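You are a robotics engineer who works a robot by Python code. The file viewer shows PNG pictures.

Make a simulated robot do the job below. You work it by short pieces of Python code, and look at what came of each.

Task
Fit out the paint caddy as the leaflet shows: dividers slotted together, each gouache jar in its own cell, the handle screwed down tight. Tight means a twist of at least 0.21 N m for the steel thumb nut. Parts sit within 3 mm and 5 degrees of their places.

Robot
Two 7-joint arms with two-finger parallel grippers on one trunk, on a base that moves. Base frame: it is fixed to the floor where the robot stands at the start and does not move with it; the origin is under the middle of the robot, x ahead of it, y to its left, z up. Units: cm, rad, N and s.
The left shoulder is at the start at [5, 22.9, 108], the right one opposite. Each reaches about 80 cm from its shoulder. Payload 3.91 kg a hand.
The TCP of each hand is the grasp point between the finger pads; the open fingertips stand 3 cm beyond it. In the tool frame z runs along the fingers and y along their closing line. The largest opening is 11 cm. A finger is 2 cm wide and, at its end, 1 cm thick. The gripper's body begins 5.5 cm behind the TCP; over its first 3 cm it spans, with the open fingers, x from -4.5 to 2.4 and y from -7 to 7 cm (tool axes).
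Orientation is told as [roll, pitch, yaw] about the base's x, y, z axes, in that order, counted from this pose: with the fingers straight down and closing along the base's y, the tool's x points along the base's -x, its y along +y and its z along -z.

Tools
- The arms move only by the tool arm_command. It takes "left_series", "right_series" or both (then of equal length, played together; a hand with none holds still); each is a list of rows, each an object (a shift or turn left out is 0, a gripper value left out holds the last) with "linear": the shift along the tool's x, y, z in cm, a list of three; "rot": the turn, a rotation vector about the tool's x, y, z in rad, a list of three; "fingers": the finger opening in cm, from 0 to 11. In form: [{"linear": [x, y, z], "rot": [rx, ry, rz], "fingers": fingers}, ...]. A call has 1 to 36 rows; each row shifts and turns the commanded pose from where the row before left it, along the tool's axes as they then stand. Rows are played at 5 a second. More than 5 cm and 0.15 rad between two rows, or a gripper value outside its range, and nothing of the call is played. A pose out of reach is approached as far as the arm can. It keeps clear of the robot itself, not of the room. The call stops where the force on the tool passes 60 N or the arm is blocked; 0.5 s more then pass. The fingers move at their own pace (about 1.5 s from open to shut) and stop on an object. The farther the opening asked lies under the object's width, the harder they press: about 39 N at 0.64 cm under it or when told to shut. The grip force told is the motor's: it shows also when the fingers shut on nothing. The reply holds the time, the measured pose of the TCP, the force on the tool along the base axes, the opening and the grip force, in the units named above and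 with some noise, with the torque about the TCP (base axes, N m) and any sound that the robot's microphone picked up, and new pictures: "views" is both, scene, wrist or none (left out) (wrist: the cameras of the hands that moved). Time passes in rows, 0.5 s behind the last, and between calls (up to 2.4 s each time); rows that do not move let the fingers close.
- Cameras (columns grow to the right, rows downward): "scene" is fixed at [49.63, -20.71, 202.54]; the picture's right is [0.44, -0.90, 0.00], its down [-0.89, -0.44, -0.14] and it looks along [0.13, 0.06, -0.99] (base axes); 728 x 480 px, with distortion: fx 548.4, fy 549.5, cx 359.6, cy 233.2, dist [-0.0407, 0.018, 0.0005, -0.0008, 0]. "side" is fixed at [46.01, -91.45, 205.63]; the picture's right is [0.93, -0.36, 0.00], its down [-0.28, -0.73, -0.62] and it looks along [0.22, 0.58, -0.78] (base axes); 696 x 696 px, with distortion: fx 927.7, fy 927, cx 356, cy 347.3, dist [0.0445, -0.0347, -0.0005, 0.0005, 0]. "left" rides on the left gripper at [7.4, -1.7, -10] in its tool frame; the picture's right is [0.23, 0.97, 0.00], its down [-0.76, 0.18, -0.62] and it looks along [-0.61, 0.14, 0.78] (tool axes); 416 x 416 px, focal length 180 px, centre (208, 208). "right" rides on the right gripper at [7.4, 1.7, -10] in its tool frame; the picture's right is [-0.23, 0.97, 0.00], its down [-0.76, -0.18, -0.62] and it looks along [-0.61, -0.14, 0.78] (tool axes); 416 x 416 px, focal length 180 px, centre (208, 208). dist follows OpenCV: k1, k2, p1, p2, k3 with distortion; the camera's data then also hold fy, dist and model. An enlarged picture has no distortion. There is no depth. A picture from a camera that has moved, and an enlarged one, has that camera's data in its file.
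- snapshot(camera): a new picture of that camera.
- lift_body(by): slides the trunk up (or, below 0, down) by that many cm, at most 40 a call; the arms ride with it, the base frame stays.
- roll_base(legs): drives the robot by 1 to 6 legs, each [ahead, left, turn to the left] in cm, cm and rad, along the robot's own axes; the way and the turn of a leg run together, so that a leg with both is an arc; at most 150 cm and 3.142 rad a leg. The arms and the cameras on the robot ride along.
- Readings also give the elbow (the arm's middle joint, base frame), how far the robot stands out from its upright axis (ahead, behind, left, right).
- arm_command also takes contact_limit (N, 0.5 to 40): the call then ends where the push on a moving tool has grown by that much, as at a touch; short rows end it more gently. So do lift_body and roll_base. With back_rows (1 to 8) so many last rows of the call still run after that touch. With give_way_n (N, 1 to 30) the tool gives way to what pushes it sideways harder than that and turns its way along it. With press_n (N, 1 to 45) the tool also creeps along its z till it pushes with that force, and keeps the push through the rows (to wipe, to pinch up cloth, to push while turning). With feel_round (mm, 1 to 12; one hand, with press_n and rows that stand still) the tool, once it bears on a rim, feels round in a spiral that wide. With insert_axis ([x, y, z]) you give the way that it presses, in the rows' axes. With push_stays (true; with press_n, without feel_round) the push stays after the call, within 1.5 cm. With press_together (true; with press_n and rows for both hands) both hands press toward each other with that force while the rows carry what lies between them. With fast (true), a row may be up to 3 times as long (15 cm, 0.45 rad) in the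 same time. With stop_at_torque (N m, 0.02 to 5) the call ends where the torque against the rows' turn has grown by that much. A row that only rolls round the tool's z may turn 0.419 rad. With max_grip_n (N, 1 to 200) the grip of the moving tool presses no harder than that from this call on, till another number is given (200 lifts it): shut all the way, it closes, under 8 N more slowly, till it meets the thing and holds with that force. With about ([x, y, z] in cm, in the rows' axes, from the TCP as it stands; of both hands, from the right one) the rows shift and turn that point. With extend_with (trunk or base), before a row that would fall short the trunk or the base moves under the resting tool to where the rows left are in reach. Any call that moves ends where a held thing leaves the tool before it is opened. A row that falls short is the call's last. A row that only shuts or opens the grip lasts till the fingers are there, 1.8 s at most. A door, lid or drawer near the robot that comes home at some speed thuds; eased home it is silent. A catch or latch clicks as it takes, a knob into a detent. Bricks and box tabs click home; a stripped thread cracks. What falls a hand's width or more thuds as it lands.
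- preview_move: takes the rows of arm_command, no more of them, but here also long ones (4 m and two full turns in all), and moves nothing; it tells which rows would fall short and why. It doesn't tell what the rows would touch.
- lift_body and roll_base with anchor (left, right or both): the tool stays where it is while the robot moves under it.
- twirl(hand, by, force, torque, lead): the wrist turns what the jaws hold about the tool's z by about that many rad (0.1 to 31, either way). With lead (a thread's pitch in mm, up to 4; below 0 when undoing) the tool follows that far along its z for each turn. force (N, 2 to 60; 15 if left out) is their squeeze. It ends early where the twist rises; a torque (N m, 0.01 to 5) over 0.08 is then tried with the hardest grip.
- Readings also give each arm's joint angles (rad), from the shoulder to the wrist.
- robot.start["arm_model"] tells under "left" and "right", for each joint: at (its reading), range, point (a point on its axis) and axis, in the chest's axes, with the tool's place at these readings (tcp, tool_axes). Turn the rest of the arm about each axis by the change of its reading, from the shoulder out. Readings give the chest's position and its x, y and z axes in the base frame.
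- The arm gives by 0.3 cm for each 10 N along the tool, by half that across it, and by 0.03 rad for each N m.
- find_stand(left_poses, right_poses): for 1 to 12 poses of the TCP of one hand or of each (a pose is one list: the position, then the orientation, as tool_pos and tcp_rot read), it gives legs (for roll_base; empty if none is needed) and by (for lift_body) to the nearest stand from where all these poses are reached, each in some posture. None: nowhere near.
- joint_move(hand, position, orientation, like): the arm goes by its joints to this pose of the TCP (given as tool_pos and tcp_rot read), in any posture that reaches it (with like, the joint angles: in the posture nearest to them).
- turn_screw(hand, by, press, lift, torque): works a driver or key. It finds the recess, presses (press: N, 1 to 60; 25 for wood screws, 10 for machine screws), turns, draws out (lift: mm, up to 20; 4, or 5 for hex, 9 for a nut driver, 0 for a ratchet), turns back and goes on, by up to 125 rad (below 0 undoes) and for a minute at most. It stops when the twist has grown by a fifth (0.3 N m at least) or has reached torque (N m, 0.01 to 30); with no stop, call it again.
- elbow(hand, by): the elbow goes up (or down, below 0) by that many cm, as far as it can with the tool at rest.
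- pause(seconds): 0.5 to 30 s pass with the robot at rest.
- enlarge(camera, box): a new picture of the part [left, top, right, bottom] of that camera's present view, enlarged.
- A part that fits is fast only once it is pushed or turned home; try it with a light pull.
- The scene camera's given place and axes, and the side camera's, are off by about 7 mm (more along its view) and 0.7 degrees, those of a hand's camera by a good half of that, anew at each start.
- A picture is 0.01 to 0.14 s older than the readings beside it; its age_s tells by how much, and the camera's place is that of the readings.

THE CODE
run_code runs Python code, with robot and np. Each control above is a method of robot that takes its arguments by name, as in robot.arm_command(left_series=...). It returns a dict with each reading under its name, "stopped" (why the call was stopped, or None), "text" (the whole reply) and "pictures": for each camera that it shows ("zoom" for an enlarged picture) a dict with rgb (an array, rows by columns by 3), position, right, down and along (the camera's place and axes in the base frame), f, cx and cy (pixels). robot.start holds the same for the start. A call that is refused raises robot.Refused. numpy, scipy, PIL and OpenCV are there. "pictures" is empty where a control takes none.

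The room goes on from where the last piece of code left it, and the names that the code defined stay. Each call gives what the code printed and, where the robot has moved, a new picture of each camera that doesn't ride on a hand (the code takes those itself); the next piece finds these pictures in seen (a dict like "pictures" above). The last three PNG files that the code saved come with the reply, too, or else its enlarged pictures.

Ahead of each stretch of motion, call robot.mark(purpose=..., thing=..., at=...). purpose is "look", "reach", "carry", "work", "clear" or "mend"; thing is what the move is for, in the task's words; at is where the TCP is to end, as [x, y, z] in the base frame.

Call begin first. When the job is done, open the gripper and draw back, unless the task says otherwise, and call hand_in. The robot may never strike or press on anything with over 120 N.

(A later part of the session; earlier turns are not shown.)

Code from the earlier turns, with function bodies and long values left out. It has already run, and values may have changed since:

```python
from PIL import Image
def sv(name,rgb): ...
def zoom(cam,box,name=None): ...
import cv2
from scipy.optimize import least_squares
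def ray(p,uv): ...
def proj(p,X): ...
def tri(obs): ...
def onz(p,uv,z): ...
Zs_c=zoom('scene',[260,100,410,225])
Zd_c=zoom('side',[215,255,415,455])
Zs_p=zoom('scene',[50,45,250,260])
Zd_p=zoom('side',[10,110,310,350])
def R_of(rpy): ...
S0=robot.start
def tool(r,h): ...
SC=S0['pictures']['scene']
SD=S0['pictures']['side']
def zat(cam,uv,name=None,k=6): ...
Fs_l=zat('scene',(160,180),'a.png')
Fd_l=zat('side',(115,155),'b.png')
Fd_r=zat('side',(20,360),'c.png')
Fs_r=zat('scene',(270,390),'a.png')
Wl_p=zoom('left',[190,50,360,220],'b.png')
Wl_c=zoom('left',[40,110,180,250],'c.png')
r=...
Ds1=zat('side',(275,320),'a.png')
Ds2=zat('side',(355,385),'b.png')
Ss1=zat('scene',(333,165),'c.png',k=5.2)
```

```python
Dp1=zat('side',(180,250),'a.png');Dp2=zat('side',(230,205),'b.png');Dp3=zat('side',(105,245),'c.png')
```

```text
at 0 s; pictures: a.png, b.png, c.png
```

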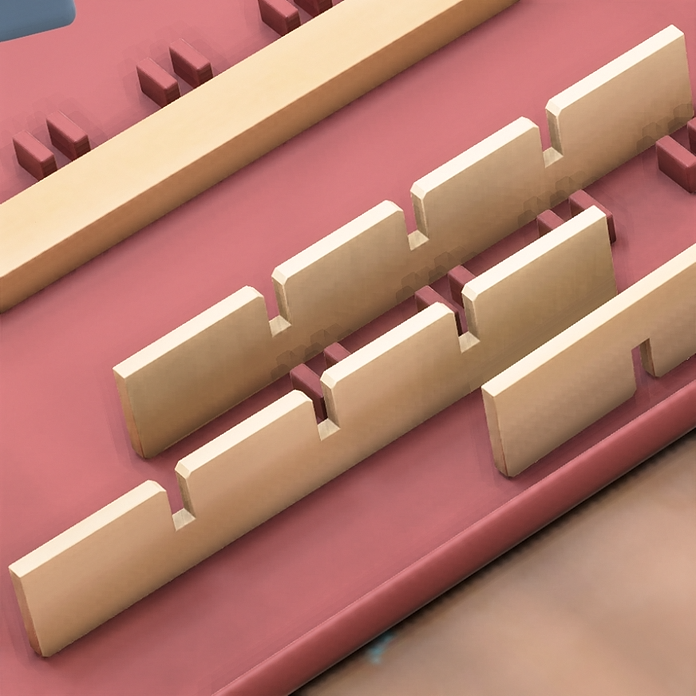

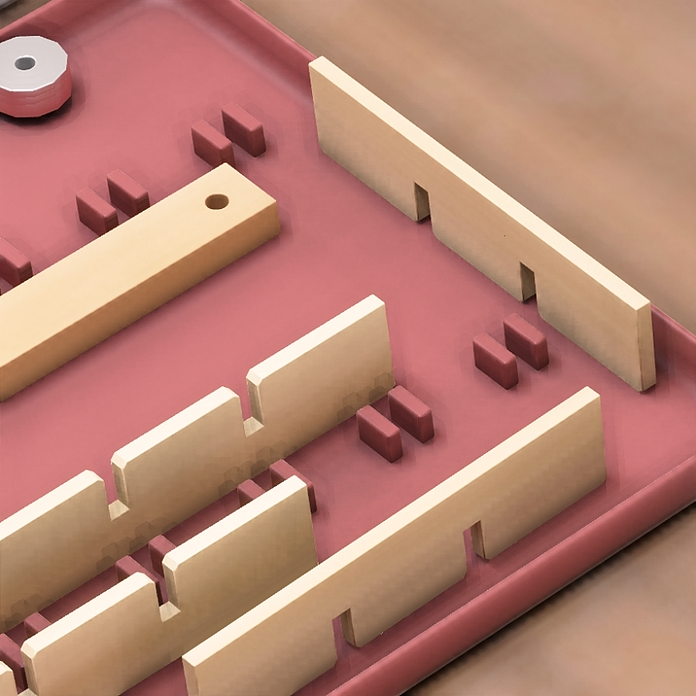

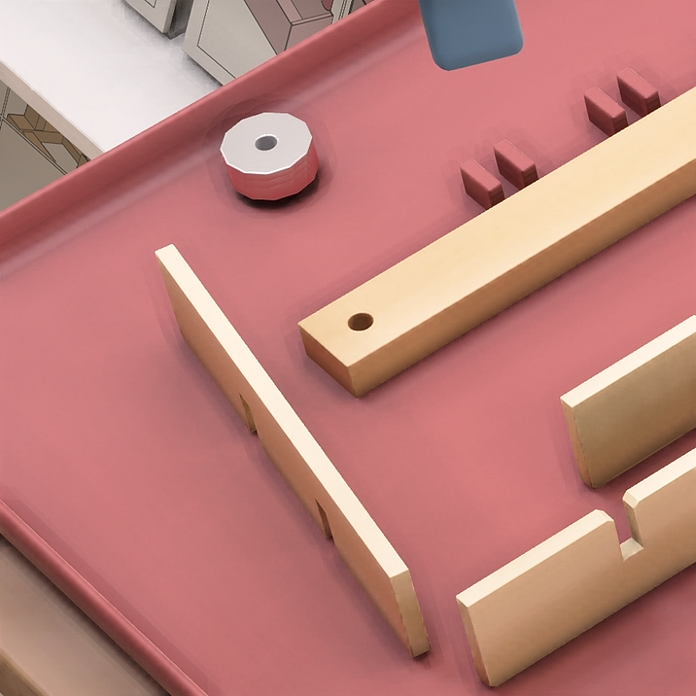

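```python
from scipy.ndimage import map_coordinates, gaussian_filter
from PIL import ImageDraw
PAR={};PRI={}
def setp(k,v,sig=None,mu=None):
    PAR[k]=float(v); PRI[k]=(float(v if mu is None else mu),sig if sig else 1e3)
for c,sp,sr in [('scene',.5,.008),('side',.5,.008),('left',.28,.0045),('right',.28,.0045)]:
    for i in range(3):
        setp(f'{c}_t{i}',0,sp*(1.8 if i==2 else 1)); setp(f'{c}_r{i}',0,sr)
def addpose(pid):
    if f'{pid}_t0' not in PAR:
        for i in range(3): setp(f'{pid}_t{i}',0,.08); setp(f'{pid}_r{i}',0,.0015)
def V(p,cam,pid=None):
    p['cam']=cam;p['pid']=pid
    if pid: addpose(pid)
    return p
def corr(p,P=None):
    P=P or PAR
    R=np.stack([p['right'],p['down'],p['along']],1).astype(float);o=np.array(p['position'],float)
    c=p['cam'];t=np.array([P[f'{c}_t{i}'] for i in range(3)]);w=np.array([P[f'{c}_r{i}'] for i in range(3)])
    if p.get('pid'):
        d=p['pid'];t=t+np.array([P[f'{d}_t{i}'] for i in range(3)]);w=w+np.array([P[f'{d}_r{i}'] for i in range(3)])
    R2=R@cv2.Rodrigues(w)[0]
    q={k:v for k,v in p.items()}; q.update(position=o+R@t,right=R2[:,0],down=R2[:,1],along=R2[:,2]);return q
def Rz(a): c,s=np.cos(a),np.sin(a);return np.array([[c,-s,0],[s,c,0],[0,0,1.]])
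def W(P,o,X): # object frame -> base
    return np.asarray(X,float)@Rz(P[o+'_yaw']).T+np.array([P[o+'_x'],P[o+'_y'],P['zt'] if o=='cad' else P['ztray']])
def setobj(o,x,y,yaw): setp(o+'_x',x);setp(o+'_y',y);setp(o+'_yaw',yaw)
setobj('cad',74.5,-1.5,.438);setp('zt',83.5);setp('ztray',83.8)
for k,v in dict(La=8.9,Lb=11.6,H=4,t=1.3,hf=.9,pit=5.25,sw=.7,sd=.7,pw=1.3,pa=1.2,Hp=10.5,Hs=13.5,dh=3.4,dt=.6,dL=10.8,dS=8.1,hL=12.8,hw=1.1,hh=1.3,hole=11.9,nh=1.2).items(): setp(k,v)
setobj('A',63.2,35.1,.43);setobj('B',58.7,27.9,.42);setobj('C',70.7,29.2,.45);setobj('D',77.6,43.7,.40-np.pi/2);setobj('E',46,33,.25-np.pi/2);setobj('Hd',59.2,43.8,.41)
setobj('N1',66,57,0);setobj('N2',48,47,0)
for k in ['N1_yaw','N2_yaw']: PRI[k]=(0,.1)
for p in [Zs_c,Zs_p,Fs_l,Fs_r,Ss1,SC]: V(p,'scene')
for p in [Zd_c,Zd_p,Fd_l,Fd_r,Ds1,Ds2,Dp1,Dp2,Dp3,SD]: V(p,'side')
for p in [Wl_p,Wl_c]: V(p,'left','L0')
PTS=[]  # (view, fn(P)->X, uv, sigma px)
def pt(v,fn,uv,s=1.5): PTS.append((v,fn,np.array(uv,float),s))
def cO(a,b,z='H'): return lambda P:W(P,'cad',[a*P['La'],b*P['Lb'],P[z] if z else 0])
def cI(a,b,z='H'): return lambda P:W(P,'cad',[a*(P['La']-P['t']),b*(P['Lb']-P['t']),P[z]])
def stud(b): return lambda P:W(P,'cad',[0,b*P['hole'],P['Hs']])
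def post(a,b,o): return lambda P:W(P,'cad',[a*P['pa'],b*(P['hole']+o*P['pw']/2),P['Hp']])
for v,f,uv in [(Ss1,cO(1,1),(94,13)),(Ss1,cO(1,-1),(648,26)),(Ss1,cO(-1,-1),(642,447)),(Ss1,cO(-1,1),(77,434)),
 (Ss1,cI(1,1),(125,45)),(Ss1,cI(1,-1),(616,56)),(Ss1,cI(-1,-1),(609,415)),(Ss1,cI(-1,1),(111,403)),(Ss1,stud(1),(47,160)),(Ss1,stud(-1),(664,175)),
 (Ds1,cO(1,1),(523,130)),(Ds1,cO(-1,1),(55,482)),(Ds1,cI(1,1),(524,180)),(Ds1,cI(-1,1),(124,479)),(Ds1,cI(1,1,'hf'),(528,263)),(Ds1,cO(-1,1,None),(73,594)),(Ds1,stud(1),(265,70)),
 (Ds1,post(-1,1,1),(221,153)),(Ds1,post(-1,1,-1),(256,177)),(Ds1,post(1,1,-1),(325,125)),(Ds1,post(1,1,1),(291,100)),
 (Ds2,cO(1,-1),(647,183)),(Ds2,cO(-1,-1),(180,582)),(Ds2,cI(1,-1),(577,183)),(Ds2,cI(-1,-1),(179,520)),(Ds2,cO(-1,-1,None),(183,684)),(Ds2,cO(1,-1,None),(639,294)),(Ds2,stud(-1),(431,163)),
 (Ds2,post(-1,-1,-1),(376,242)),(Ds2,post(-1,-1,1),(414,271)),(Ds2,post(1,-1,1),(483,213)),
 (Wl_c,cO(-1,-1),(22,152)),(Wl_c,cO(-1,1),(285,89)),(Wl_c,cO(1,1),(369,273)),(Wl_c,stud(1),(305,252)),(Wl_c,cO(-1,1,None),(302,71))]: pt(v,f,uv)
def dend(o,s): return lambda P:W(P,o,[s*P['dL' if o in 'AB' else 'dS'],0,P['dh']])
def hole(s): return lambda P:W(P,'Hd',[s*P['hole'],0,P['hh']])
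def nut(o): return lambda P:W(P,o,[0,0,P['nh']])
def hc(a,b,top=1): return lambda P:W(P,'Hd',[a*P['hL'],b*P['hw'],P['hh']*top])
for v,f,uv in [(Dp1,dend('A',-1),(119,373)),(Dp1,dend('A',1),(678,29)),(Dp1,dend('B',-1),(15,572)),(Dp1,dend('B',1),(600,209)),(Dp1,dend('C',-1),(488,391)),
 (Dp2,dend('A',1),(379,298)),(Dp2,dend('B',1),(301,480)),(Dp2,dend('C',1),(594,391)),(Dp2,dend('C',-1),(189,661)),(Dp2,dend('D',-1),(316,61)),(Dp2,dend('D',1),(643,304)),(Dp2,hole(1),(217,202)),(Dp2,nut('N1'),(25,63)),
 (Dp2,hc(1,1),(227,163)),(Dp2,hc(1,-1),(277,202)),(Dp2,hc(1,-1,0),(279,233)),
 (Dp3,dend('E',-1),(164,247)),(Dp3,dend('E',1),(400,573)),(Dp3,hole(-1),(360,322)),(Dp3,nut('N2'),(266,143)),(Dp3,hc(-1,1),(299,323)),(Dp3,hc(-1,-1),(350,366)),(Dp3,hc(-1,-1,0),(356,397)),
 (Zs_p,nut('N1'),(226,97)),(Zs_p,hole(1),(320,100)),(Zs_p,hole(-1),(296,326)),(Zs_p,dend('A',1),(403,102)),(Zs_p,dend('B',1),(443,172)),(Zs_p,dend('B',-1),(422,386)),(Zs_p,dend('C',1),(484,87)),(Zs_p,dend('C',-1),(473,244)),(Zs_p,dend('D',-1),(307,42)),(Zs_p,dend('D',1),(468,51)),
 (Fs_l,hole(-1),(119,307)),(Fs_l,dend('B',-1),(452,464)),(Fs_l,dend('C',-1),(593,86)),
 (Wl_p,hole(-1),(255,146)),(Wl_p,nut('N2'),(349,156)),(Wl_p,nut('N1'),(318,342)),(Wl_p,dend('E',-1),(331,93)),(Wl_p,dend('E',1),(127,97)),(Wl_p,dend('B',-1),(103,112)),(Wl_p,dend('B',1),(120,333)),(Wl_p,dend('A',-1),(158,189)),(Wl_p,dend('A',1),(162,375)),(Wl_p,dend('C',-1),(81,280)),(Wl_p,dend('C',1),(100,396))]: pt(v,f,uv)
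pt(Dp2,lambda P:W(P,'C',[P['dS'],-P['dt']/2,0]),(605,485),3);pt(Dp1,lambda P:W(P,'A',[-P['dL'],-P['dt']/2,0]),(145,459),3)
def fing(r,h,X):
    Pt,R=tool(r,h);Y=Pt+R@np.array(X,float);return lambda P:Y
pt(Fd_l,fing(S0,'left',[0,-6.45,2.95]),(421,601),6);pt(Fs_l,fing(S0,'left',[0,-6.45,2.95]),(516,363),6);pt(Fd_r,fing(S0,'right',[0,-6.45,2.95]),(129,607),6)
EDG=[]
def solve(free=None,verbose=True,pts=None,edg=None):
    pts=PTS if pts is None else pts;edg=EDG if edg is None else edg
    keys=[k for k in PAR if free is None or free(k)]
    def res(x):
        P=dict(PAR);P.update(zip(keys,x));cache={};out=[]
        def cv(v):
            if id(v) not in cache: cache[id(v)]=corr(v,P)
            return cache[id(v)]
        for v,f,uv,s in pts: out.append((proj(cv(v),f(P))-uv)/s)
        mc={}
        for e in edg:
            if e['key'] not in mc: mc[e['key']]=e['fn'](P)
            E=mc[e['key']];X=E[e['i'],0]*(1-e['s'][:,None])+E[e['i'],1]*e['s'][:,None]
            d=((proj(cv(e['v']),X)-e['q'])*e['n']).sum(1)
            d=np.sign(d)*np.sqrt(np.log1p((d/e['c'])**2))*e['c']
            out.append(d/e['sig'])
        out.append(np.array([(P[k]-PRI[k][0])/PRI[k][1] for k in keys]))
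        return np.concatenate(out)
    r=least_squares(res,[PAR[k] for k in keys],x_scale='jac',max_nfev=30)
    PAR.update(zip(keys,r.x))
    sd=np.sqrt(np.diag(np.linalg.pinv(r.jac.T@r.jac)))
    global SDV;SDV=dict(zip(keys,sd))
    if verbose: print('cost',round(r.cost,1),'n',len(r.fun));print(' '.join(f'{k}={PAR[k]:.3f}({s:.3f})' for k,s in zip(keys,sd) if verbose is True or verbose(k)))
    return r
r=solve()
for i,(v,f,uv,s) in enumerate(PTS):
    d=proj(corr(v),f(PAR))-uv
    if np.linalg.norm(d)>2.5: print(i,uv,d)
```

```text
cost 26.2 n 256
scene_t0=0.171(0.275) scene_r0=-0.018(0.003) scene_t1=0.140(0.280) scene_r1=0.004(0.003) scene_t2=-0.531(0.363) scene_r2=-0.006(0.003) side_t0=-0.087(0.277) side_r0=-0.001(0.002) side_t1=-0.182(0.218) side_r1=0.004(0.002) side_t2=-0.188(0.466) side_r2=-0.004(0.002) left_t0=0.136(0.209) left_r0=-0.001(0.003) left_t1=0.182(0.182) left_r1=0.002(0.003) left_t2=-0.203(0.227) left_r2=0.007(0.003) right_t0=0.000(0.280) right_r0=-0.000(0.004) right_t1=0.000(0.280) right_r1=-0.000(0.005) right_t2=0.000(0.504) right_r2=0.000(0.005) cad_x=73.397(0.149) cad_y=-3.371(0.188) cad_yaw=0.444(0.003) zt=85.124(0.300) ztray=85.495(0.324) La=8.775(0.037) Lb=11.370(0.046) H=4.864(0.050) t=1.305(0.017) hf=1.340(0.080) pit=5.250(1000.001) sw=0.700(1000.001) sd=0.700(1000.000) pw=1.303(0.034) pa=1.263(0.017) Hp=11.322(0.069) Hs=13.939(0.084) dh=3.592(0.093) dt=0.431(0.209) dL=10.563(0.046) dS=7.954(0.037) hL=12.942(0.055) hw=1.264(0.028) hh=1.312(0.054) hole=11.580(0.046) nh=1.596(0.230) A_x=62.142(0.151) A_y=32.320(0.266) A_yaw=0.410(0.004) B_x=57.686(0.131) B_y=25.561(0.243) B_yaw=0.403(0.004) C_x=69.524(0.160) C_y=26.921(0.252) C_yaw=0.431(0.005) D_x=76.218(0.200) D_y=40.711(0.300) D_yaw=-1.166(0.005) E_x=44.611(0.126) E_y=30.871(0.263) E_yaw=-1.327(0.004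) Hd_x=58.183(0.157) Hd_y=40.522(0.301) Hd_yaw=0.412(0.003) N1_x=64.685(0.204) N1_y=53.588(0.439) N1_yaw=0.000(0.100) N2_x=46.400(0.157) N2_y=44.313(0.412) N2_yaw=0.000(0.100) L0_t0=0.011(0.079) L0_r0=-0.000(0.001) L0_t1=0.015(0.078) L0_r1=0.000(0.001) L0_t2=-0.005(0.079) L0_r2=0.001(0.001)
25 [183. 684.] [0.106 3.08 ]
64 [422. 386.] [-2.437 -0.705]
83 [605. 485.] [ 1.29  -4.037]
84 [145. 459.] [-0.423  2.538]
85 [421. 601.] [ 2.333 -3.638]
87 [129. 607.] [-3.418  0.936]
at 0 s; pictures: none, as the robot has not moved
```

```python
def boxedges(x0,x1,y0,y1,z0,z1,bottom=True):
    E=[];c=[(x0,y0),(x1,y0),(x1,y1),(x0,y1)]
    for i in range(4):
        a,b=c[i],c[(i+1)%4]
        E.append([(*a,z1),(*b,z1)]);E.append([(*a,z0),(*a,z1)])
        if bottom:E.append([(*a,z0),(*b,z0)])
    return E
def cad_local(P,slots=True):
    La,Lb,H,t,hf,p,sw,sd=[P[k] for k in 'La Lb H t hf pit sw sd'.split()];ia,ib=La-t,Lb-t
    E=[]
    for s in(-1,1):
        for k in(-1,1):
            E.append([(k*1.5,s*Lb,H),(k*La,s*Lb,H)]);E.append([(k*La,s*Lb,0),(k*La,s*Lb,H)]);E.append([(k*ia,s*ib,hf),(k*ia,s*ib,H)])
            E.append([(-La,k*6,H),(-La,k*Lb,H)]) if s==1 else None
        # inner top edges
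        bs=[-ib]+[c*p+e*sw/2 for c in(-1,0,1) for e in(-1,1)]+[ib]
        for j in range(4): E.append([(s*ia,bs[2*j],H),(s*ia,bs[2*j+1],H)])
        As=[-ia]+[c*p+e*sw/2 for c in(-.5,.5) for e in(-1,1)]+[ia]
        for j in range(3): E.append([(As[2*j],s*ib,H),(As[2*j+1],s*ib,H)])
        for c in(-1,0,1):
            for e in(-1,1):
                E.append([(s*ia,c*p+e*sw/2,H),(s*(ia+sd),c*p+e*sw/2,H)]);E.append([(s*ia,c*p+e*sw/2,hf),(s*ia,c*p+e*sw/2,H)])
            E.append([(s*(ia+sd),c*p-sw/2,H),(s*(ia+sd),c*p+sw/2,H)])
        for c in(-.5,.5):
            for e in(-1,1):
                E.append([(c*p+e*sw/2,s*ib,H),(c*p+e*sw/2,s*(ib+sd),H)]);E.append([(c*p+e*sw/2,s*ib,hf),(c*p+e*sw/2,s*ib,H)])
            E.append([(c*p-sw/2,s*(ib+sd),H),(c*p+sw/2,s*(ib+sd),H)])
        E+=boxedges(-P['pa'],P['pa'],s*P['hole']-P['pw']/2,s*P['hole']+P['pw']/2,H+.3,P['Hp'],False)
    E.append([(La,-Lb,H),(La,Lb,H)])
    return np.array(E,float)
def cad_boxes(P):
    La,Lb,H,t=[P[k] for k in 'La Lb H t'.split()]
    B=[(-La,-La+t,-Lb,Lb,0,H),(La-t,La,-Lb,Lb,0,H),(-La,La,-Lb,-Lb+t,0,H),(-La,La,Lb-t,Lb,0,H),(-La-.7,-La,-5.8,5.8,1,H-.1)]
    for s in(-1,1): B+=[(-P['pa'],P['pa'],s*P['hole']-P['pw']/2,s*P['hole']+P['pw']/2,0,P['Hp']),(-.45,.45,s*P['hole']-.45,s*P['hole']+.45,P['Hp'],P['Hs'])]
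    return B
setp('nw',.75);setp('nd',1.8)
def div_local(P,long):
    L=P['dL'] if long else P['dS'];h=P['dh'];t=P['dt']/2;p=P['pit'];E=[]
    for s in(-1,1):
        if long:
            xs=[-L]+[c*p+e*.65 for c in(-1,0,1) for e in(-1,1)]+[L]
            for j in range(4): E.append([(xs[2*j],s*t,h),(xs[2*j+1],s*t,h)])
        else: E.append([(-L,s*t,h),(L,s*t,h)])
        E.append([(s*L,-t,h),(s*L,t,h)])
        for k in(-1,1): E.append([(k*L,s*t,.7),(k*L,s*t,h)])
    return np.array(E,float)
def hd_local(P): return np.array(boxedges(-P['hL'],P['hL'],-P['hw'],P['hw'],0,P['hh'],False),float)
MOD={'cad':lambda P:W(P,'cad',cad_local(P)),'Hd':lambda P:W(P,'Hd',hd_local(P))}
for o in 'ABCDE': MOD[o]=(lambda o:lambda P:W(P,o,div_local(P,o in 'AB')))(o)
ONTRAY=set('ABCDE')|{'Hd'}
EXTRA=[]
def occl(P,hands=()):
    O=[]
    for b in cad_boxes(P): O.append((W(P,'cad',[0,0,0]),Rz(P['cad_yaw']),b))
    for o in ONTRAY:
        if o=='Hd': b=(-P['hL'],P['hL'],-P['hw'],P['hw'],0,P['hh'])
        else: L=P['dL'] if o in 'AB' else P['dS'];b=(-L,L,-P['dt']/2,P['dt']/2,0,P['dh'])
        O.append((W(P,o,[0,0,0]),Rz(P[o+'_yaw']),b))
    for Pt,R,w in hands:
        for s in(-1,1):
            y=sorted([s*(w/2-.15),s*(w/2+1.3)]);O.append((Pt,R,(-1.25,1.25,y[0],y[1],-1,3.25)))
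            y=sorted([s*(w/2-.15),s*(w/2+2.2)]);O.append((Pt,R,(-1.5,1.5,y[0],y[1],-6,1.2)))
        O.append((Pt,R,(-4.8,2.7,-7.3,7.3,-12,-5.2)));O.append((Pt,R,(-5.5,5.5,-5.5,5.5,-26,-12)))
    return O+EXTRA
def visible(o,X,O,eps=.06):
    ok=np.ones(len(X),bool)
    for c,R,b in O:
        a=(o-c)@R;d=(X-c)@R-a;lo=np.array(b[0::2])+eps;hi=np.array(b[1::2])-eps
        if np.all(a>lo) and np.all(a<hi): continue
        with np.errstate(divide='ignore',invalid='ignore'):
            t0=(lo-a)/d;t1=(hi-a)/d
        tn=np.minimum(t0,t1).max(1);tf=np.maximum(t0,t1).min(1)
        ok&=~((tn<tf)&(tn<1)&(tf>0))
    return ok
def hands_of(r): return [(*tool(r,h),r[h+'_width']) for h in('left','right')]
def measure(v,key,fn,O,rng=4,step=5,sig=2.0,thr=3,c=.8):
    q=corr(v);E=fn(PAR);I=[];S=[]
    uv=proj(q,E.reshape(-1,3)).reshape(-1,2,2);dep=((E-q['position'])@q['along']).min(1)
    for i,(a,b) in enumerate(uv):
        l=np.linalg.norm(b-a)
        if l<7 or dep[i]<2 or l>6000: continue
        m=min(3/l,.4);n=max(1,int(l/step));s=np.linspace(m,1-m,n+2)[1:-1] if n>1 else np.array([.5])
        I+=[i]*len(s);S+=list(s)
    if not I: return None
    I=np.array(I);S=np.array(S);X=E[I,0]*(1-S[:,None])+E[I,1]*S[:,None];x=proj(q,X)
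    h,w=v['rgb'].shape[:2];ok=(x[:,0]>rng+3)&(x[:,0]<w-rng-3)&(x[:,1]>rng+3)&(x[:,1]<h-rng-3)&visible(q['position'],X,O)
    I,S,x=I[ok],S[ok],x[ok]
    if not len(I): return None
    T=uv[I,1]-uv[I,0];T/=np.linalg.norm(T,axis=1)[:,None];N=np.stack([-T[:,1],T[:,0]],1)
    if 'sm' not in v: v['sm']=[gaussian_filter(v['rgb'][...,k].astype(float),.7) for k in range(3)]
    ds=np.arange(-rng-1,rng+1.01,.25);prof=0
    for tt in(-1.5,0,1.5):
        Y=x[:,None]+ds[None,:,None]*N[:,None]+tt*T[:,None]-.5
        prof=prof+np.stack([map_coordinates(ch,[Y[...,1],Y[...,0]],order=1) for ch in v['sm']],-1)/3
    g=np.linalg.norm(prof[:,8:]-prof[:,:-8],axis=-1)/2;dd=ds[4:-4]
    j=(g*np.exp(-.5*(dd/(rng*1.0))**2)).argmax(1)
    for _ in range(6):
        jm=np.clip(j,1,len(dd)-2);ar=np.arange(len(j));j=jm+np.stack([g[ar,jm-1],g[ar,jm],g[ar,jm+1]],1).argmax(1)-1
    ok=(j>0)&(j<len(dd)-1)&(g[np.arange(len(j)),j]>thr)
    if not ok.any(): return None
    return dict(v=v,key=key,fn=fn,i=I[ok],s=S[ok],q=(x+dd[j][:,None]*N)[ok],n=N[ok],sig=sig,c=c)
def overlay(v,fns,name=None,O=None,scale=1,col=(0,255,0)):
    q=corr(v);im=Image.fromarray(v['rgb']);im=im.resize((int(im.width*scale),int(im.height*scale)),Image.BICUBIC);d=ImageDraw.Draw(im)
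    for fn in fns:
        E=fn(PAR) if callable(fn) else fn
        for a,b in E:
            n=int(np.clip(np.linalg.norm(proj(q,a)-proj(q,b))*scale/4,2,400));X=a+(b-a)*np.linspace(0,1,n)[:,None]
            ok=((X-q['position'])@q['along']>1)
            if O is not None: ok&=visible(q['position'],X,O)
            for x,y in proj(q,X[ok])*scale-.5: d.point((round(x),round(y)),fill=col)
    if name: im.save(name)
    return im
VIEWS=[(Ss1,['cad']),(Ds1,['cad']),(Ds2,['cad']),(Wl_c,['cad']),(Dp1,list('ABC')),(Dp2,list('ABCD')+['Hd']),(Dp3,['A','B','E','Hd']),(Wl_p,list('ABCE')+['Hd'])]
Sp1=V(zat('scene',(165,100)),'scene');VIEWS+=[(Sp1,list('CD'))]
PAR['dt']=.55;PAR['pit']=5.15;PAR['sw']=.68;PAR['sd']=.6
for it in range(3):
    O=occl(PAR,hands_of(S0));EDG=[]
    for v,os_ in VIEWS:
        for o in os_:
            e=measure(v,o,MOD[o],O,rng=[4,3,2][it] if v['cam']!='left' else 2,thr=4)
            if e: EDG.append(e)
    solve(verbose=it==2)
overlay(Ss1,[MOD['cad']],'a.png',O,1.5);overlay(Ds1,[MOD['cad']],'b.png',O,1.3);overlay(Dp2,list(MOD.values()),'c.png',O,1.3)
```

```text
cost 100.9 n 5351
scene_t0=0.137(0.185) scene_r0=-0.018(0.001) scene_t1=0.129(0.174) scene_r1=0.005(0.001) scene_t2=-0.564(0.333) scene_r2=-0.006(0.003) side_t0=-0.123(0.260) side_r0=-0.002(0.001) side_t1=-0.295(0.132) side_r1=0.005(0.002) side_t2=-0.247(0.449) side_r2=-0.004(0.002) left_t0=0.116(0.188) left_r0=-0.001(0.003) left_t1=0.167(0.160) left_r1=0.003(0.002) left_t2=-0.217(0.201) left_r2=0.007(0.002) right_t0=-0.000(0.280) right_r0=-0.000(0.004) right_t1=-0.000(0.280) right_r1=-0.000(0.005) right_t2=-0.000(0.504) right_r2=0.000(0.005) cad_x=73.416(0.137) cad_y=-3.369(0.168) cad_yaw=0.443(0.003) zt=85.092(0.267) ztray=85.396(0.276) La=8.795(0.033) Lb=11.390(0.042) H=4.862(0.043) t=1.299(0.006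) hf=1.287(0.076) pit=5.200(0.020) sw=0.677(0.010) sd=0.538(0.010) pw=1.346(0.012) pa=1.261(0.008) Hp=11.332(0.060) Hs=13.949(0.076) dh=3.540(0.057) dt=0.595(0.004) dL=10.581(0.040) dS=7.977(0.031) hL=12.981(0.050) hw=1.294(0.007) hh=1.297(0.041) hole=11.595(0.043) nh=1.506(0.203) A_x=62.147(0.141) A_y=32.396(0.231) A_yaw=0.410(0.003) B_x=57.683(0.122) B_y=25.652(0.213) B_yaw=0.402(0.003) C_x=69.545(0.150) C_y=27.031(0.220) C_yaw=0.434(0.003) D_x=76.248(0.187) D_y=40.804(0.262) D_yaw=-1.169(0.003) E_x=44.597(0.118) E_y=30.938(0.228) E_yaw=-1.328(0.003) Hd_x=58.187(0.150) Hd_y=40.583(0.262) Hd_yaw=0.413(0.003) N1_x=64.714(0.195) N1_y=53.728(0.379) N1_yaw=-0.000(0.100) N2_x=46.397(0.152) N2_y=44.446(0.353) N2_yaw=0.000(0.100) L0_t0=0.009(0.078) L0_r0=-0.000(0.001) L0_t1=0.014(0.078) L0_r1=0.000(0.001) L0_t2=-0.005(0.079) L0_r2=0.001(0.001) nw=0.750(0.000) nd=1.800(0.000)
at 0 s; pictures: a.png, b.png, c.png
```

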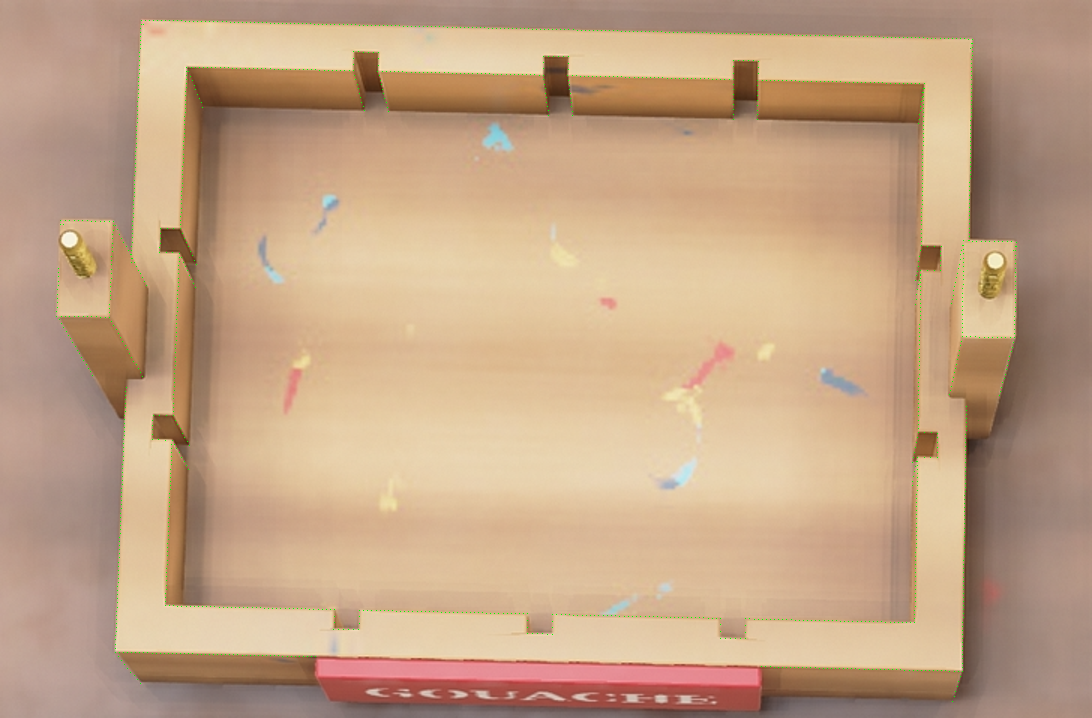

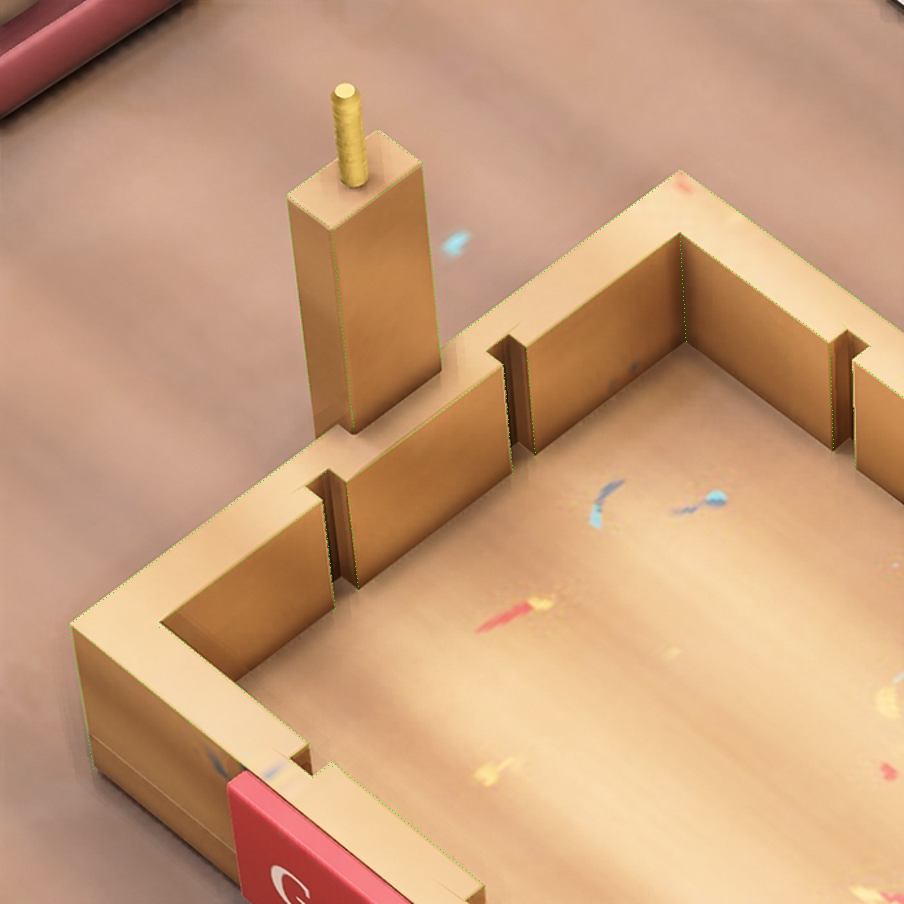

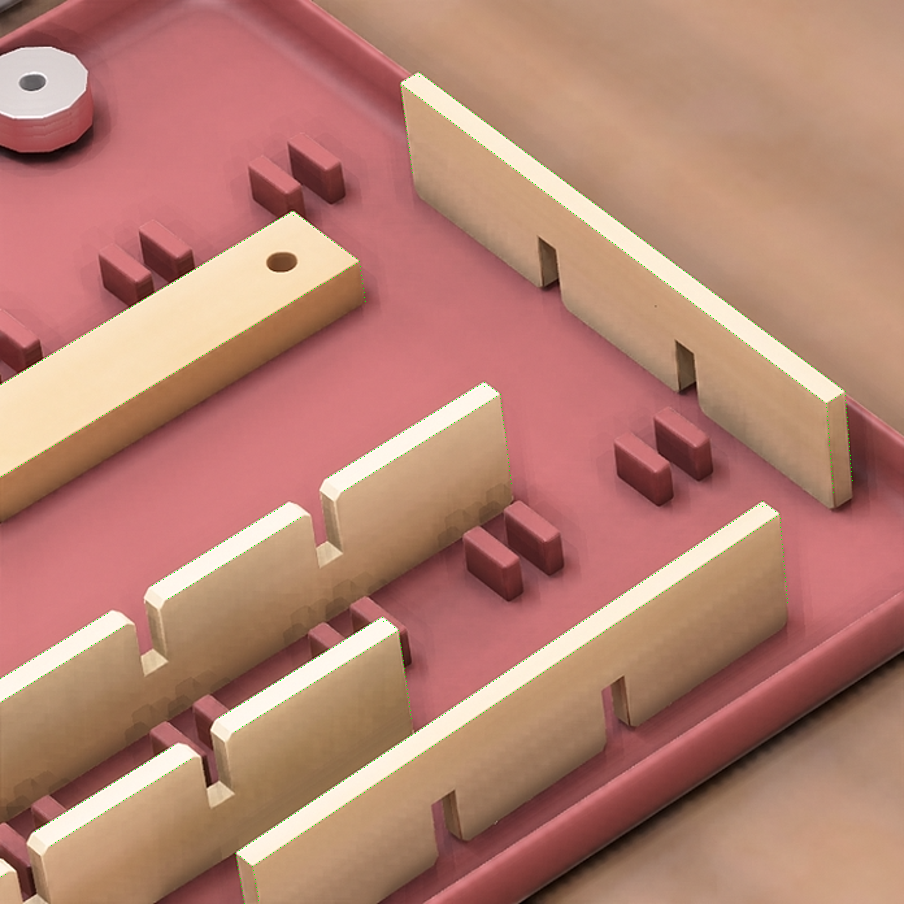

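```python
JS={'yellow':((453,89),(505,374)),'purple':((492,107),(535,420)),'black':((539,115),(584,464)),'pink':((466,127),(486,416)),'brown':((523,148),(532,482)),'grey':((454,158),(441,432)),'green':((486,172),(466,473)),'teal':((455,216),(387,486)),'red':((485,215),(421,513)),'orange':((526,214),(473,549)),'white':((438,247),(338,500)),'blue':((466,246),(370,525))}
for k,(a,b) in JS.items():
    X,e=tri([(corr(SC),a),(corr(SD),b)]);print(k,X,np.round(e,2));setobj(k,X[0],X[1],0);PRI[k+'_yaw']=(0,.01)
Js=[V(zat('scene',c,n),'scene') for c,n in [((490,115),'a.png'),((490,165),None),((485,230),None)]]
Jd=[V(zat('side',c,n),'side') for c,n in [((375,515),'b.png'),((480,420),None),((555,460),None),((455,520),'c.png')]]
```

```text
yellow [ 99.173 -19.062  90.973] [0.03 0.03]
purple [ 99.508 -28.244  90.751] [0.04 0.04]
black [102.133 -37.895  91.524] [0.03 0.03]
pink [ 92.887 -25.129  90.955] [0.05 0.05]
brown [ 93.957 -37.819  91.353] [0.06 0.06]
grey [ 85.311 -25.699  91.574] [0.06 0.06]
green [ 85.896 -33.03   91.006] [0.01 0.01]
teal [ 74.453 -31.161  91.306] [0.01 0.01]
red [ 77.4   -36.665  91.099] [0.09 0.09]
orange [ 81.564 -44.213  91.296] [0.06 0.06]
white [ 67.145 -30.796  91.286] [0.07 0.07]
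blue [ 69.95  -35.889  91.1  ] [0.07 0.07]
at 0 s; pictures: a.png, b.png, c.png
```

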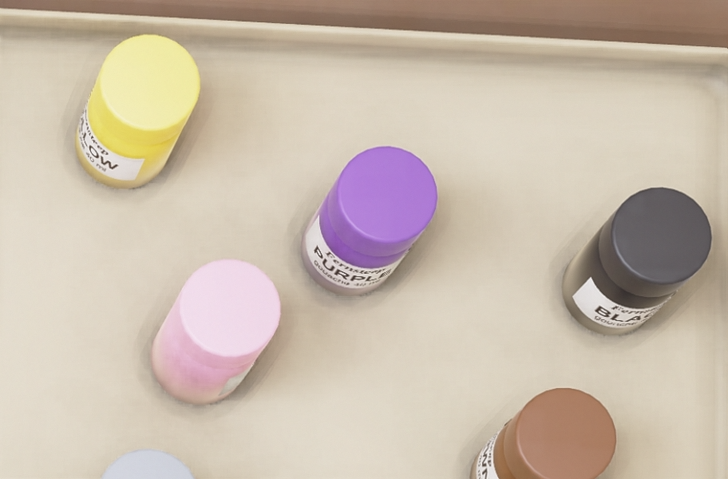

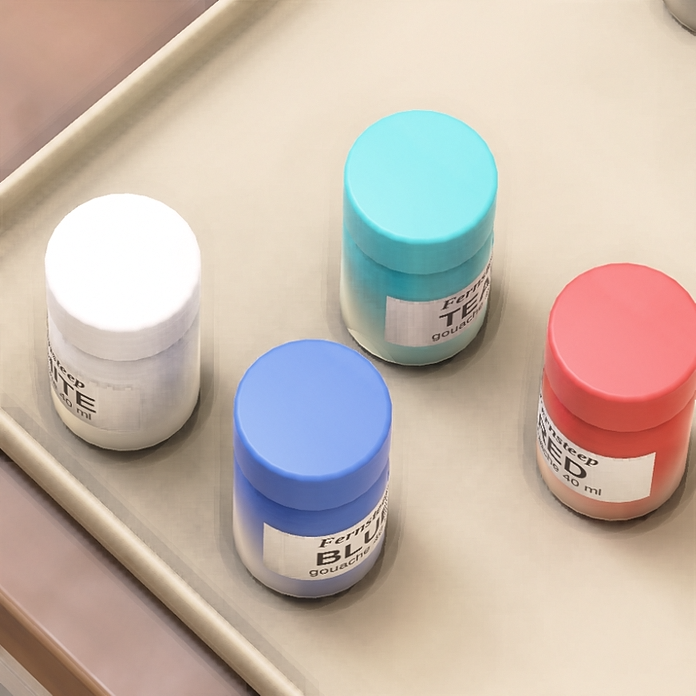

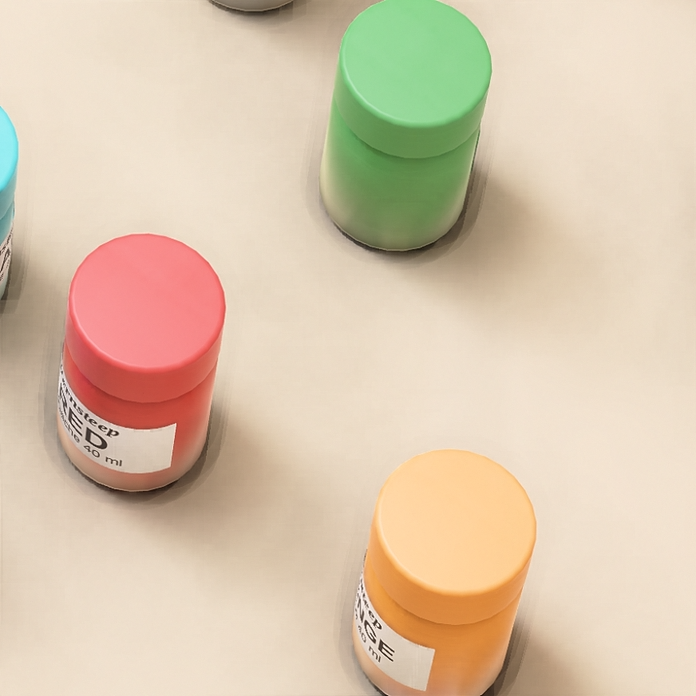

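```python
p=zoom('side',[460,185,540,265]);sv('a.png',p['rgb'])
p=zoom('side',[312,145,402,275]);sv('b.png',p['rgb'])
setp('jr',1.85);setp('jh',5.8)
def circ(r,z,n=24,a0=0,a1=2*np.pi):
    a=np.linspace(a0,a1,n+1);X=np.stack([r*np.cos(a),r*np.sin(a),z+0*a],1);return np.stack([X[:-1],X[1:]],1)
def jarfn(k,cam):
    def f(P):
        c=np.array([P[k+'_x'],P[k+'_y'],P['ztray']]);a=np.arctan2(c[1]-cam[1],c[0]-cam[0])
        return circ(P['jr'],P['jh'],12,a-1.6,a+1.6)+c
    return f
PAR['jh']=91.2-PAR['ztray']
JE=[]
for it,rng in enumerate([9,5,3]):
    JE=[]
    for v in Js+Jd:
        for k in JS:
            e=measure(v,k+v['cam'],jarfn(k,v['position']),[],rng=rng,thr=3,c=[4,2,1][it])
            if e: JE.append(e)
    solve(free=lambda k:k.split('_')[0] in JS and not k.endswith('yaw') or k in('jr','jh'),pts=[],edg=JE,verbose=it==2)
overlay(Js[1],[jarfn(k,Js[1]['position']) for k in JS],'c.png',None,1.3)
```

```text
cost 10.7 n 934
yellow_x=99.234(0.014) yellow_y=-19.130(0.013) purple_x=99.285(0.012) purple_y=-28.537(0.010) black_x=102.326(0.012) black_y=-37.953(0.011) pink_x=92.933(0.012) pink_y=-25.282(0.012) brown_x=94.030(0.010) brown_y=-37.965(0.009) grey_x=85.328(0.012) grey_y=-25.690(0.012) green_x=85.830(0.009) green_y=-33.142(0.010) teal_x=74.426(0.010) teal_y=-31.299(0.011) red_x=77.305(0.009) red_y=-36.772(0.009) orange_x=81.584(0.010) orange_y=-44.285(0.010) white_x=67.097(0.011) white_y=-30.934(0.011) blue_x=69.827(0.010) blue_y=-36.052(0.010) jr=1.817(0.004) jh=6.033(0.015)
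at 0 s; pictures: a.png, b.png, c.png
```

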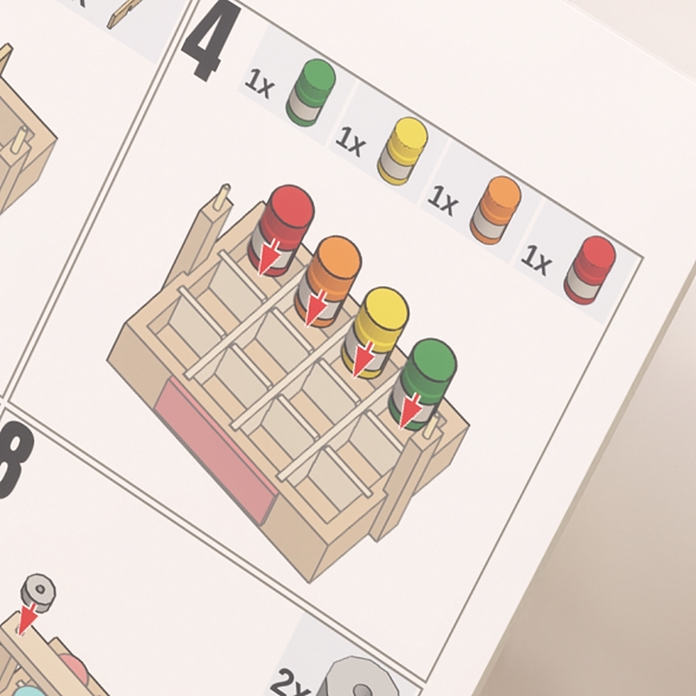

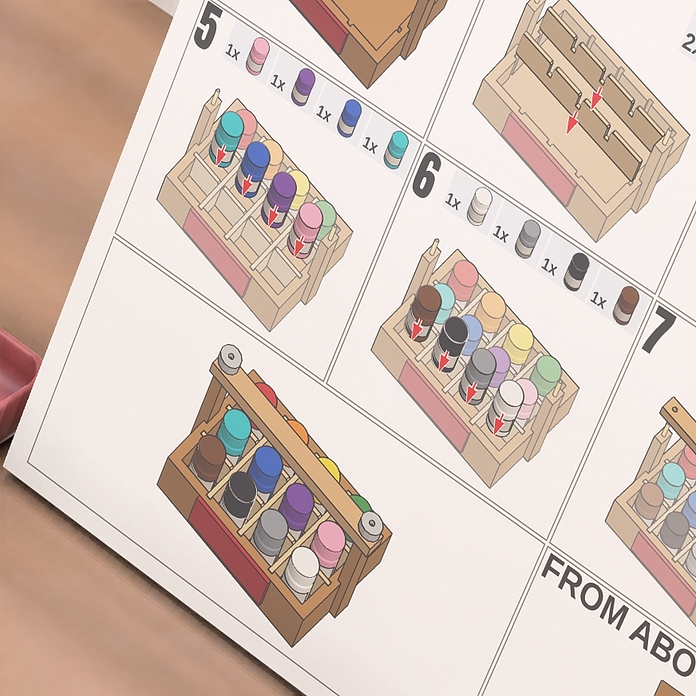

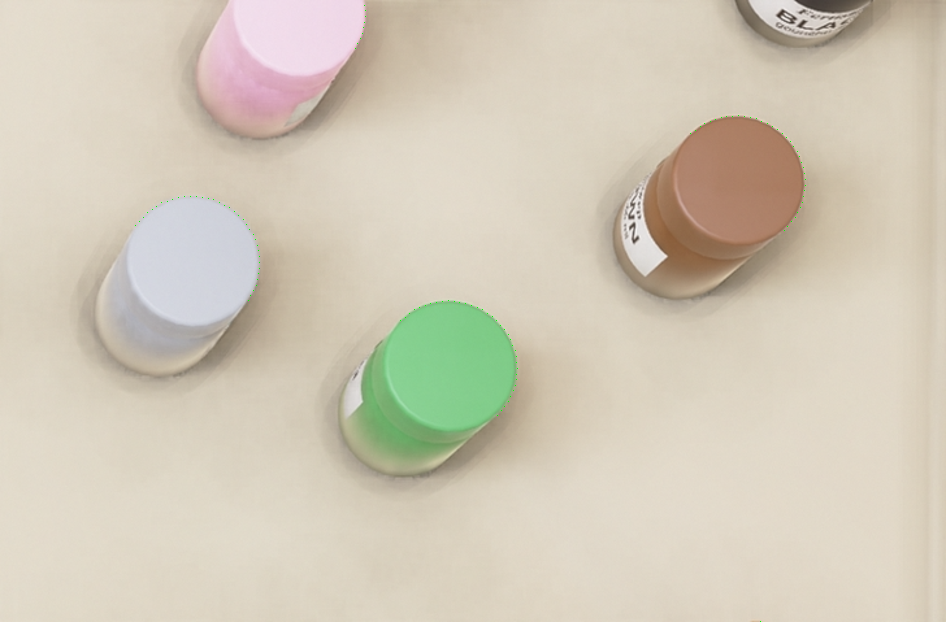

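```python
def toC(X): return (np.asarray(X,float)-W(PAR,'cad',[0,0,0]))@Rz(PAR['cad_yaw'])
def frC(X): return W(PAR,'cad',X)
cS=corr(SC);cD=corr(SD)
for n,uv in [('tblFL',(60,256)),('tblFR',(694,290)),('leafL',(225,83)),('leafR',(411,92))]: print(n,toC(onz(cS,uv,85.1)))
for n,uv in [('wheelL',(197,332)),('wheelR',(287,420))]: print(n,onz(cS,uv,12))
print('leaf bottom',toC(onz(cD,(293,231),85.1)),toC(onz(cD,(463,359),85.1)))
o,d=ray(cD,(352,78));
for z in (105,108,111,114): print('leaf top',z,toC(onz(cD,(352,78),z)),toC(onz(cD,(548,199),z)))
for k in list('ABCDE')+['Hd','N1','N2']+list(JS): print(k,toC(W(PAR,k,[0,0,0])),np.degrees(PAR[k+'_yaw']-PAR['cad_yaw']).round(1))
print('robot',toC([0,0,0]))
AM=S0['arm_model']
def fk(h,q,full=False):
    m=AM[h];R=np.eye(3);t=np.zeros(3);pts=[];axs=[]
    for i in range(7):
        a=np.array(m['axis'][i]);a=a/np.linalg.norm(a);p=np.array(m['point'][i])
        pts.append(R@p+t);axs.append(R@a)
        Ri=cv2.Rodrigues(a*(q[i]-m['at'][i]))[0];t=t+R@(p-Ri@p);R=R@Ri
    X=R@np.array(m['tcp'])+t;T=R@np.array(m['tool_axes']).T
    return (X,T,np.array(pts),np.array(axs)) if full else (X,T)
print(fk('left',S0['left_joint angles']),fk('right',S0['right_joint angles']))
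r=robot.snapshot(camera='right')
p=zoom('right',[120,0,416,200],'a.png');Wr0=V(p,'right','R0')
p=zoom('scene',[0,280,400,480],'b.png')
p=zoom('side',[0,330,380,696],'c.png')
```

```text
tblFL [-20.663  59.006   0.008]
tblFR [-25.008 -79.045   0.008]
leafL [19.147 25.158  0.008]
leafR [ 17.984 -16.787   0.008]
wheelL [15.816 23.604 12.   ]
wheelR [  3.753 -17.626  12.   ]
leaf bottom [19.577 25.657  0.008] [ 18.195 -16.15    0.008]
leaf top 105 [40.64  30.82  19.908] [ 39.26  -13.749  19.908]
leaf top 108 [37.574 27.895 22.908] [ 36.235 -15.35   22.908]
leaf top 111 [34.508 24.97  25.908] [ 33.21  -16.951  25.908]
leaf top 114 [31.443 22.045 28.908] [ 30.186 -18.553  28.908]
A [ 5.167 37.141  0.304] -1.9
B [-1.758 32.965  0.304] -2.4
C [ 9.547 29.121  0.304] -0.5
D [21.511 38.685  0.304] -92.4
E [-11.311  43.355   0.304] -101.5
Hd [ 5.103 46.235  0.304] -1.8
N1 [16.638 55.308  0.304] -25.4
N2 [-3.889 54.783  0.304] -25.4
yellow [ 16.558 -25.314   0.304] -25.4
purple [ 12.568 -33.833   0.304] -25.4
black [ 11.274 -43.643   0.304] -25.4
pink [  8.227 -28.168   0.304] -25.4
brown [  3.776 -40.094   0.304] -25.4
grey [  1.183 -25.273   0.304] -25.4
green [ -1.562 -32.22    0.304] -25.4
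teal [-11.072 -25.661   0.304] -25.4
red [-10.819 -31.84    0.304] -25.4
orange [-10.178 -40.462   0.304] -25.4
white [-17.536 -22.187   0.304] -25.4
blue [-17.265 -27.981   0.304] -25.4
robot [-64.869  34.544 -85.092]
(array([51.627, 17.09 , 12.252]), array([[-1.   ,  0.001,  0.001],
       [ 0.001,  1.   ,  0.   ],
       [-0.001,  0.   , -1.   ]])) (array([ 32.584, -13.472,  12.684]), array([[-1.   ,  0.001,  0.   ],
       [ 0.001,  1.   , -0.   ],
       [-0.   , -0.   , -1.   ]]))
at 0 s; pictures: a.png, b.png, c.png
```

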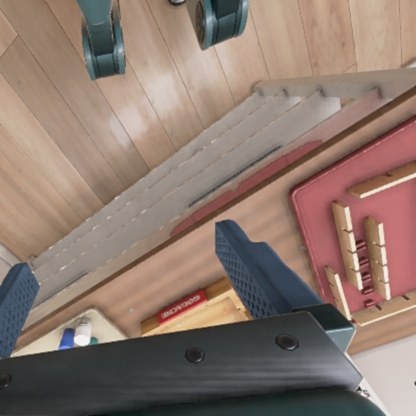

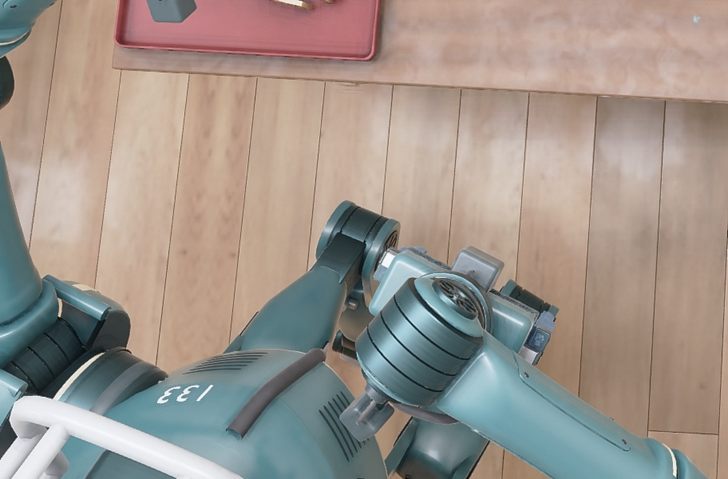

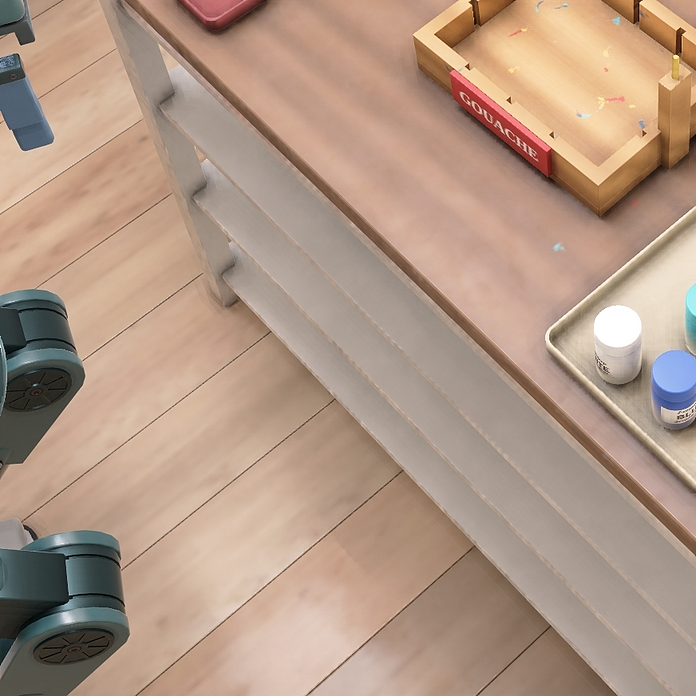

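```python
zs=V(zoom('scene',[0,280,400,480]),'scene');zd=V(zoom('side',[0,330,380,696]),'side')
print('left knee hub',tri([(corr(zs),(385,250)),(corr(zd),(35,393))]))
print('left knee hub',tri([(corr(Wr0),(216,18)),(corr(zd),(35,393))]))
print('right knee',tri([(corr(Wr0),(105,60)),(corr(zd),(85,575))]))
def ik(h,X,T,q0,w=.02,qref=None):
    rg=np.array(AM[h]['range']);lo,hi=rg[:,0]+.03,rg[:,1]-.03;q=np.clip(np.array(q0,float),lo,hi)
    for it in range(80):
        x,R,p,a=fk(h,q,True);e=np.concatenate([(X-x)/20,cv2.Rodrigues(T@R.T)[0].ravel()])
        if np.linalg.norm(e)<1e-3: break
        J=np.concatenate([np.cross(a,x-p).T/20,a.T]);m=np.ones(7)
        for _ in range(3):
            Jm=J*m;dq=Jm.T@np.linalg.solve(Jm@Jm.T+.002*np.eye(6),e)
            bad=((q<=lo+1e-6)&(dq<0))|((q>=hi-1e-6)&(dq>0))
            if not bad.any(): break
            m[bad]=0
        q=np.clip(q+dq*min(1,.3/max(np.abs(dq).max(),1e-9)),lo,hi)
    return q,np.linalg.norm(e)*20
for h in('left','right'):
    x,R,p,a=fk(h,AM[h]['at'],True);print(h,np.linalg.norm(p[3]-p[1]),np.linalg.norm(p[5]-p[3]))
    q=np.array(AM[h]['at']);
    for e in(0.035,.3,.6):
        q[3]=e;x,R,p,a=fk(h,q,True);print(e,np.linalg.norm(p[5]-p[1]))
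def pose(k,dz,yaw): X=W(PAR,k,[0,0,dz]);return [*X,0,0,yaw]
cy=PAR['cad_yaw']
Lp=[pose('A',5,.41),pose('B',5,.40),pose('C',5,.43),pose('D',5,-1.169),pose('E',5,-1.328),pose('N1',4,.44),pose('N2',4,.44),[*frC([2.6,0,6]),0,0,cy-np.pi/2],[*frC([0,-5.2,6]),0,0,cy],[*frC([0,11.6,16]),0,0,cy],[*frC([0,-11.6,16]),0,0,cy]]
Rp=[pose(k,7,cy+.78) for k in ['yellow','black','white','orange']]+[[*frC([5.2,7.8,9]),0,0,cy+.78],[*frC([-5.2,7.8,9]),0,0,cy+.78]]
print(robot.find_stand(left_poses=Lp)['text']);print(robot.find_stand(right_poses=Rp)['text']);print(robot.find_stand(left_poses=Lp,right_poses=Rp)['text'])
```

```text
left knee hub (array([16.003, 10.178, 40.778]), [0.15076695601708545, 0.1507669560170787])
left knee hub (array([15.465, 14.918, 33.494]), [0.9693079172617048, 0.9693079172616959])
right knee (array([ 18.741, -15.   ,  47.779]), [0.0030238636124812197, 0.0030238636124784494])
left 31.065501766428945 30.060540580634942
0.035 61.055110635187795
0.3 60.90896235411543
0.6 59.45616207509292
right 31.064307492683625 30.06768697455792
0.035 61.0617552655371
0.3 60.91366468342455
0.6 59.458562087307186
legs: [[15.0, 0.0, 0.0], [0.0, 0.0, -1.047]]
by: 0.0
legs: [[30.0, -30.0, 0.0], [0.0, 0.0, 1.047]]
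by: 20.0
legs: None
by: None
at 0 s; pictures: scene, side, 054_zoom.png, 055_zoom.png
```

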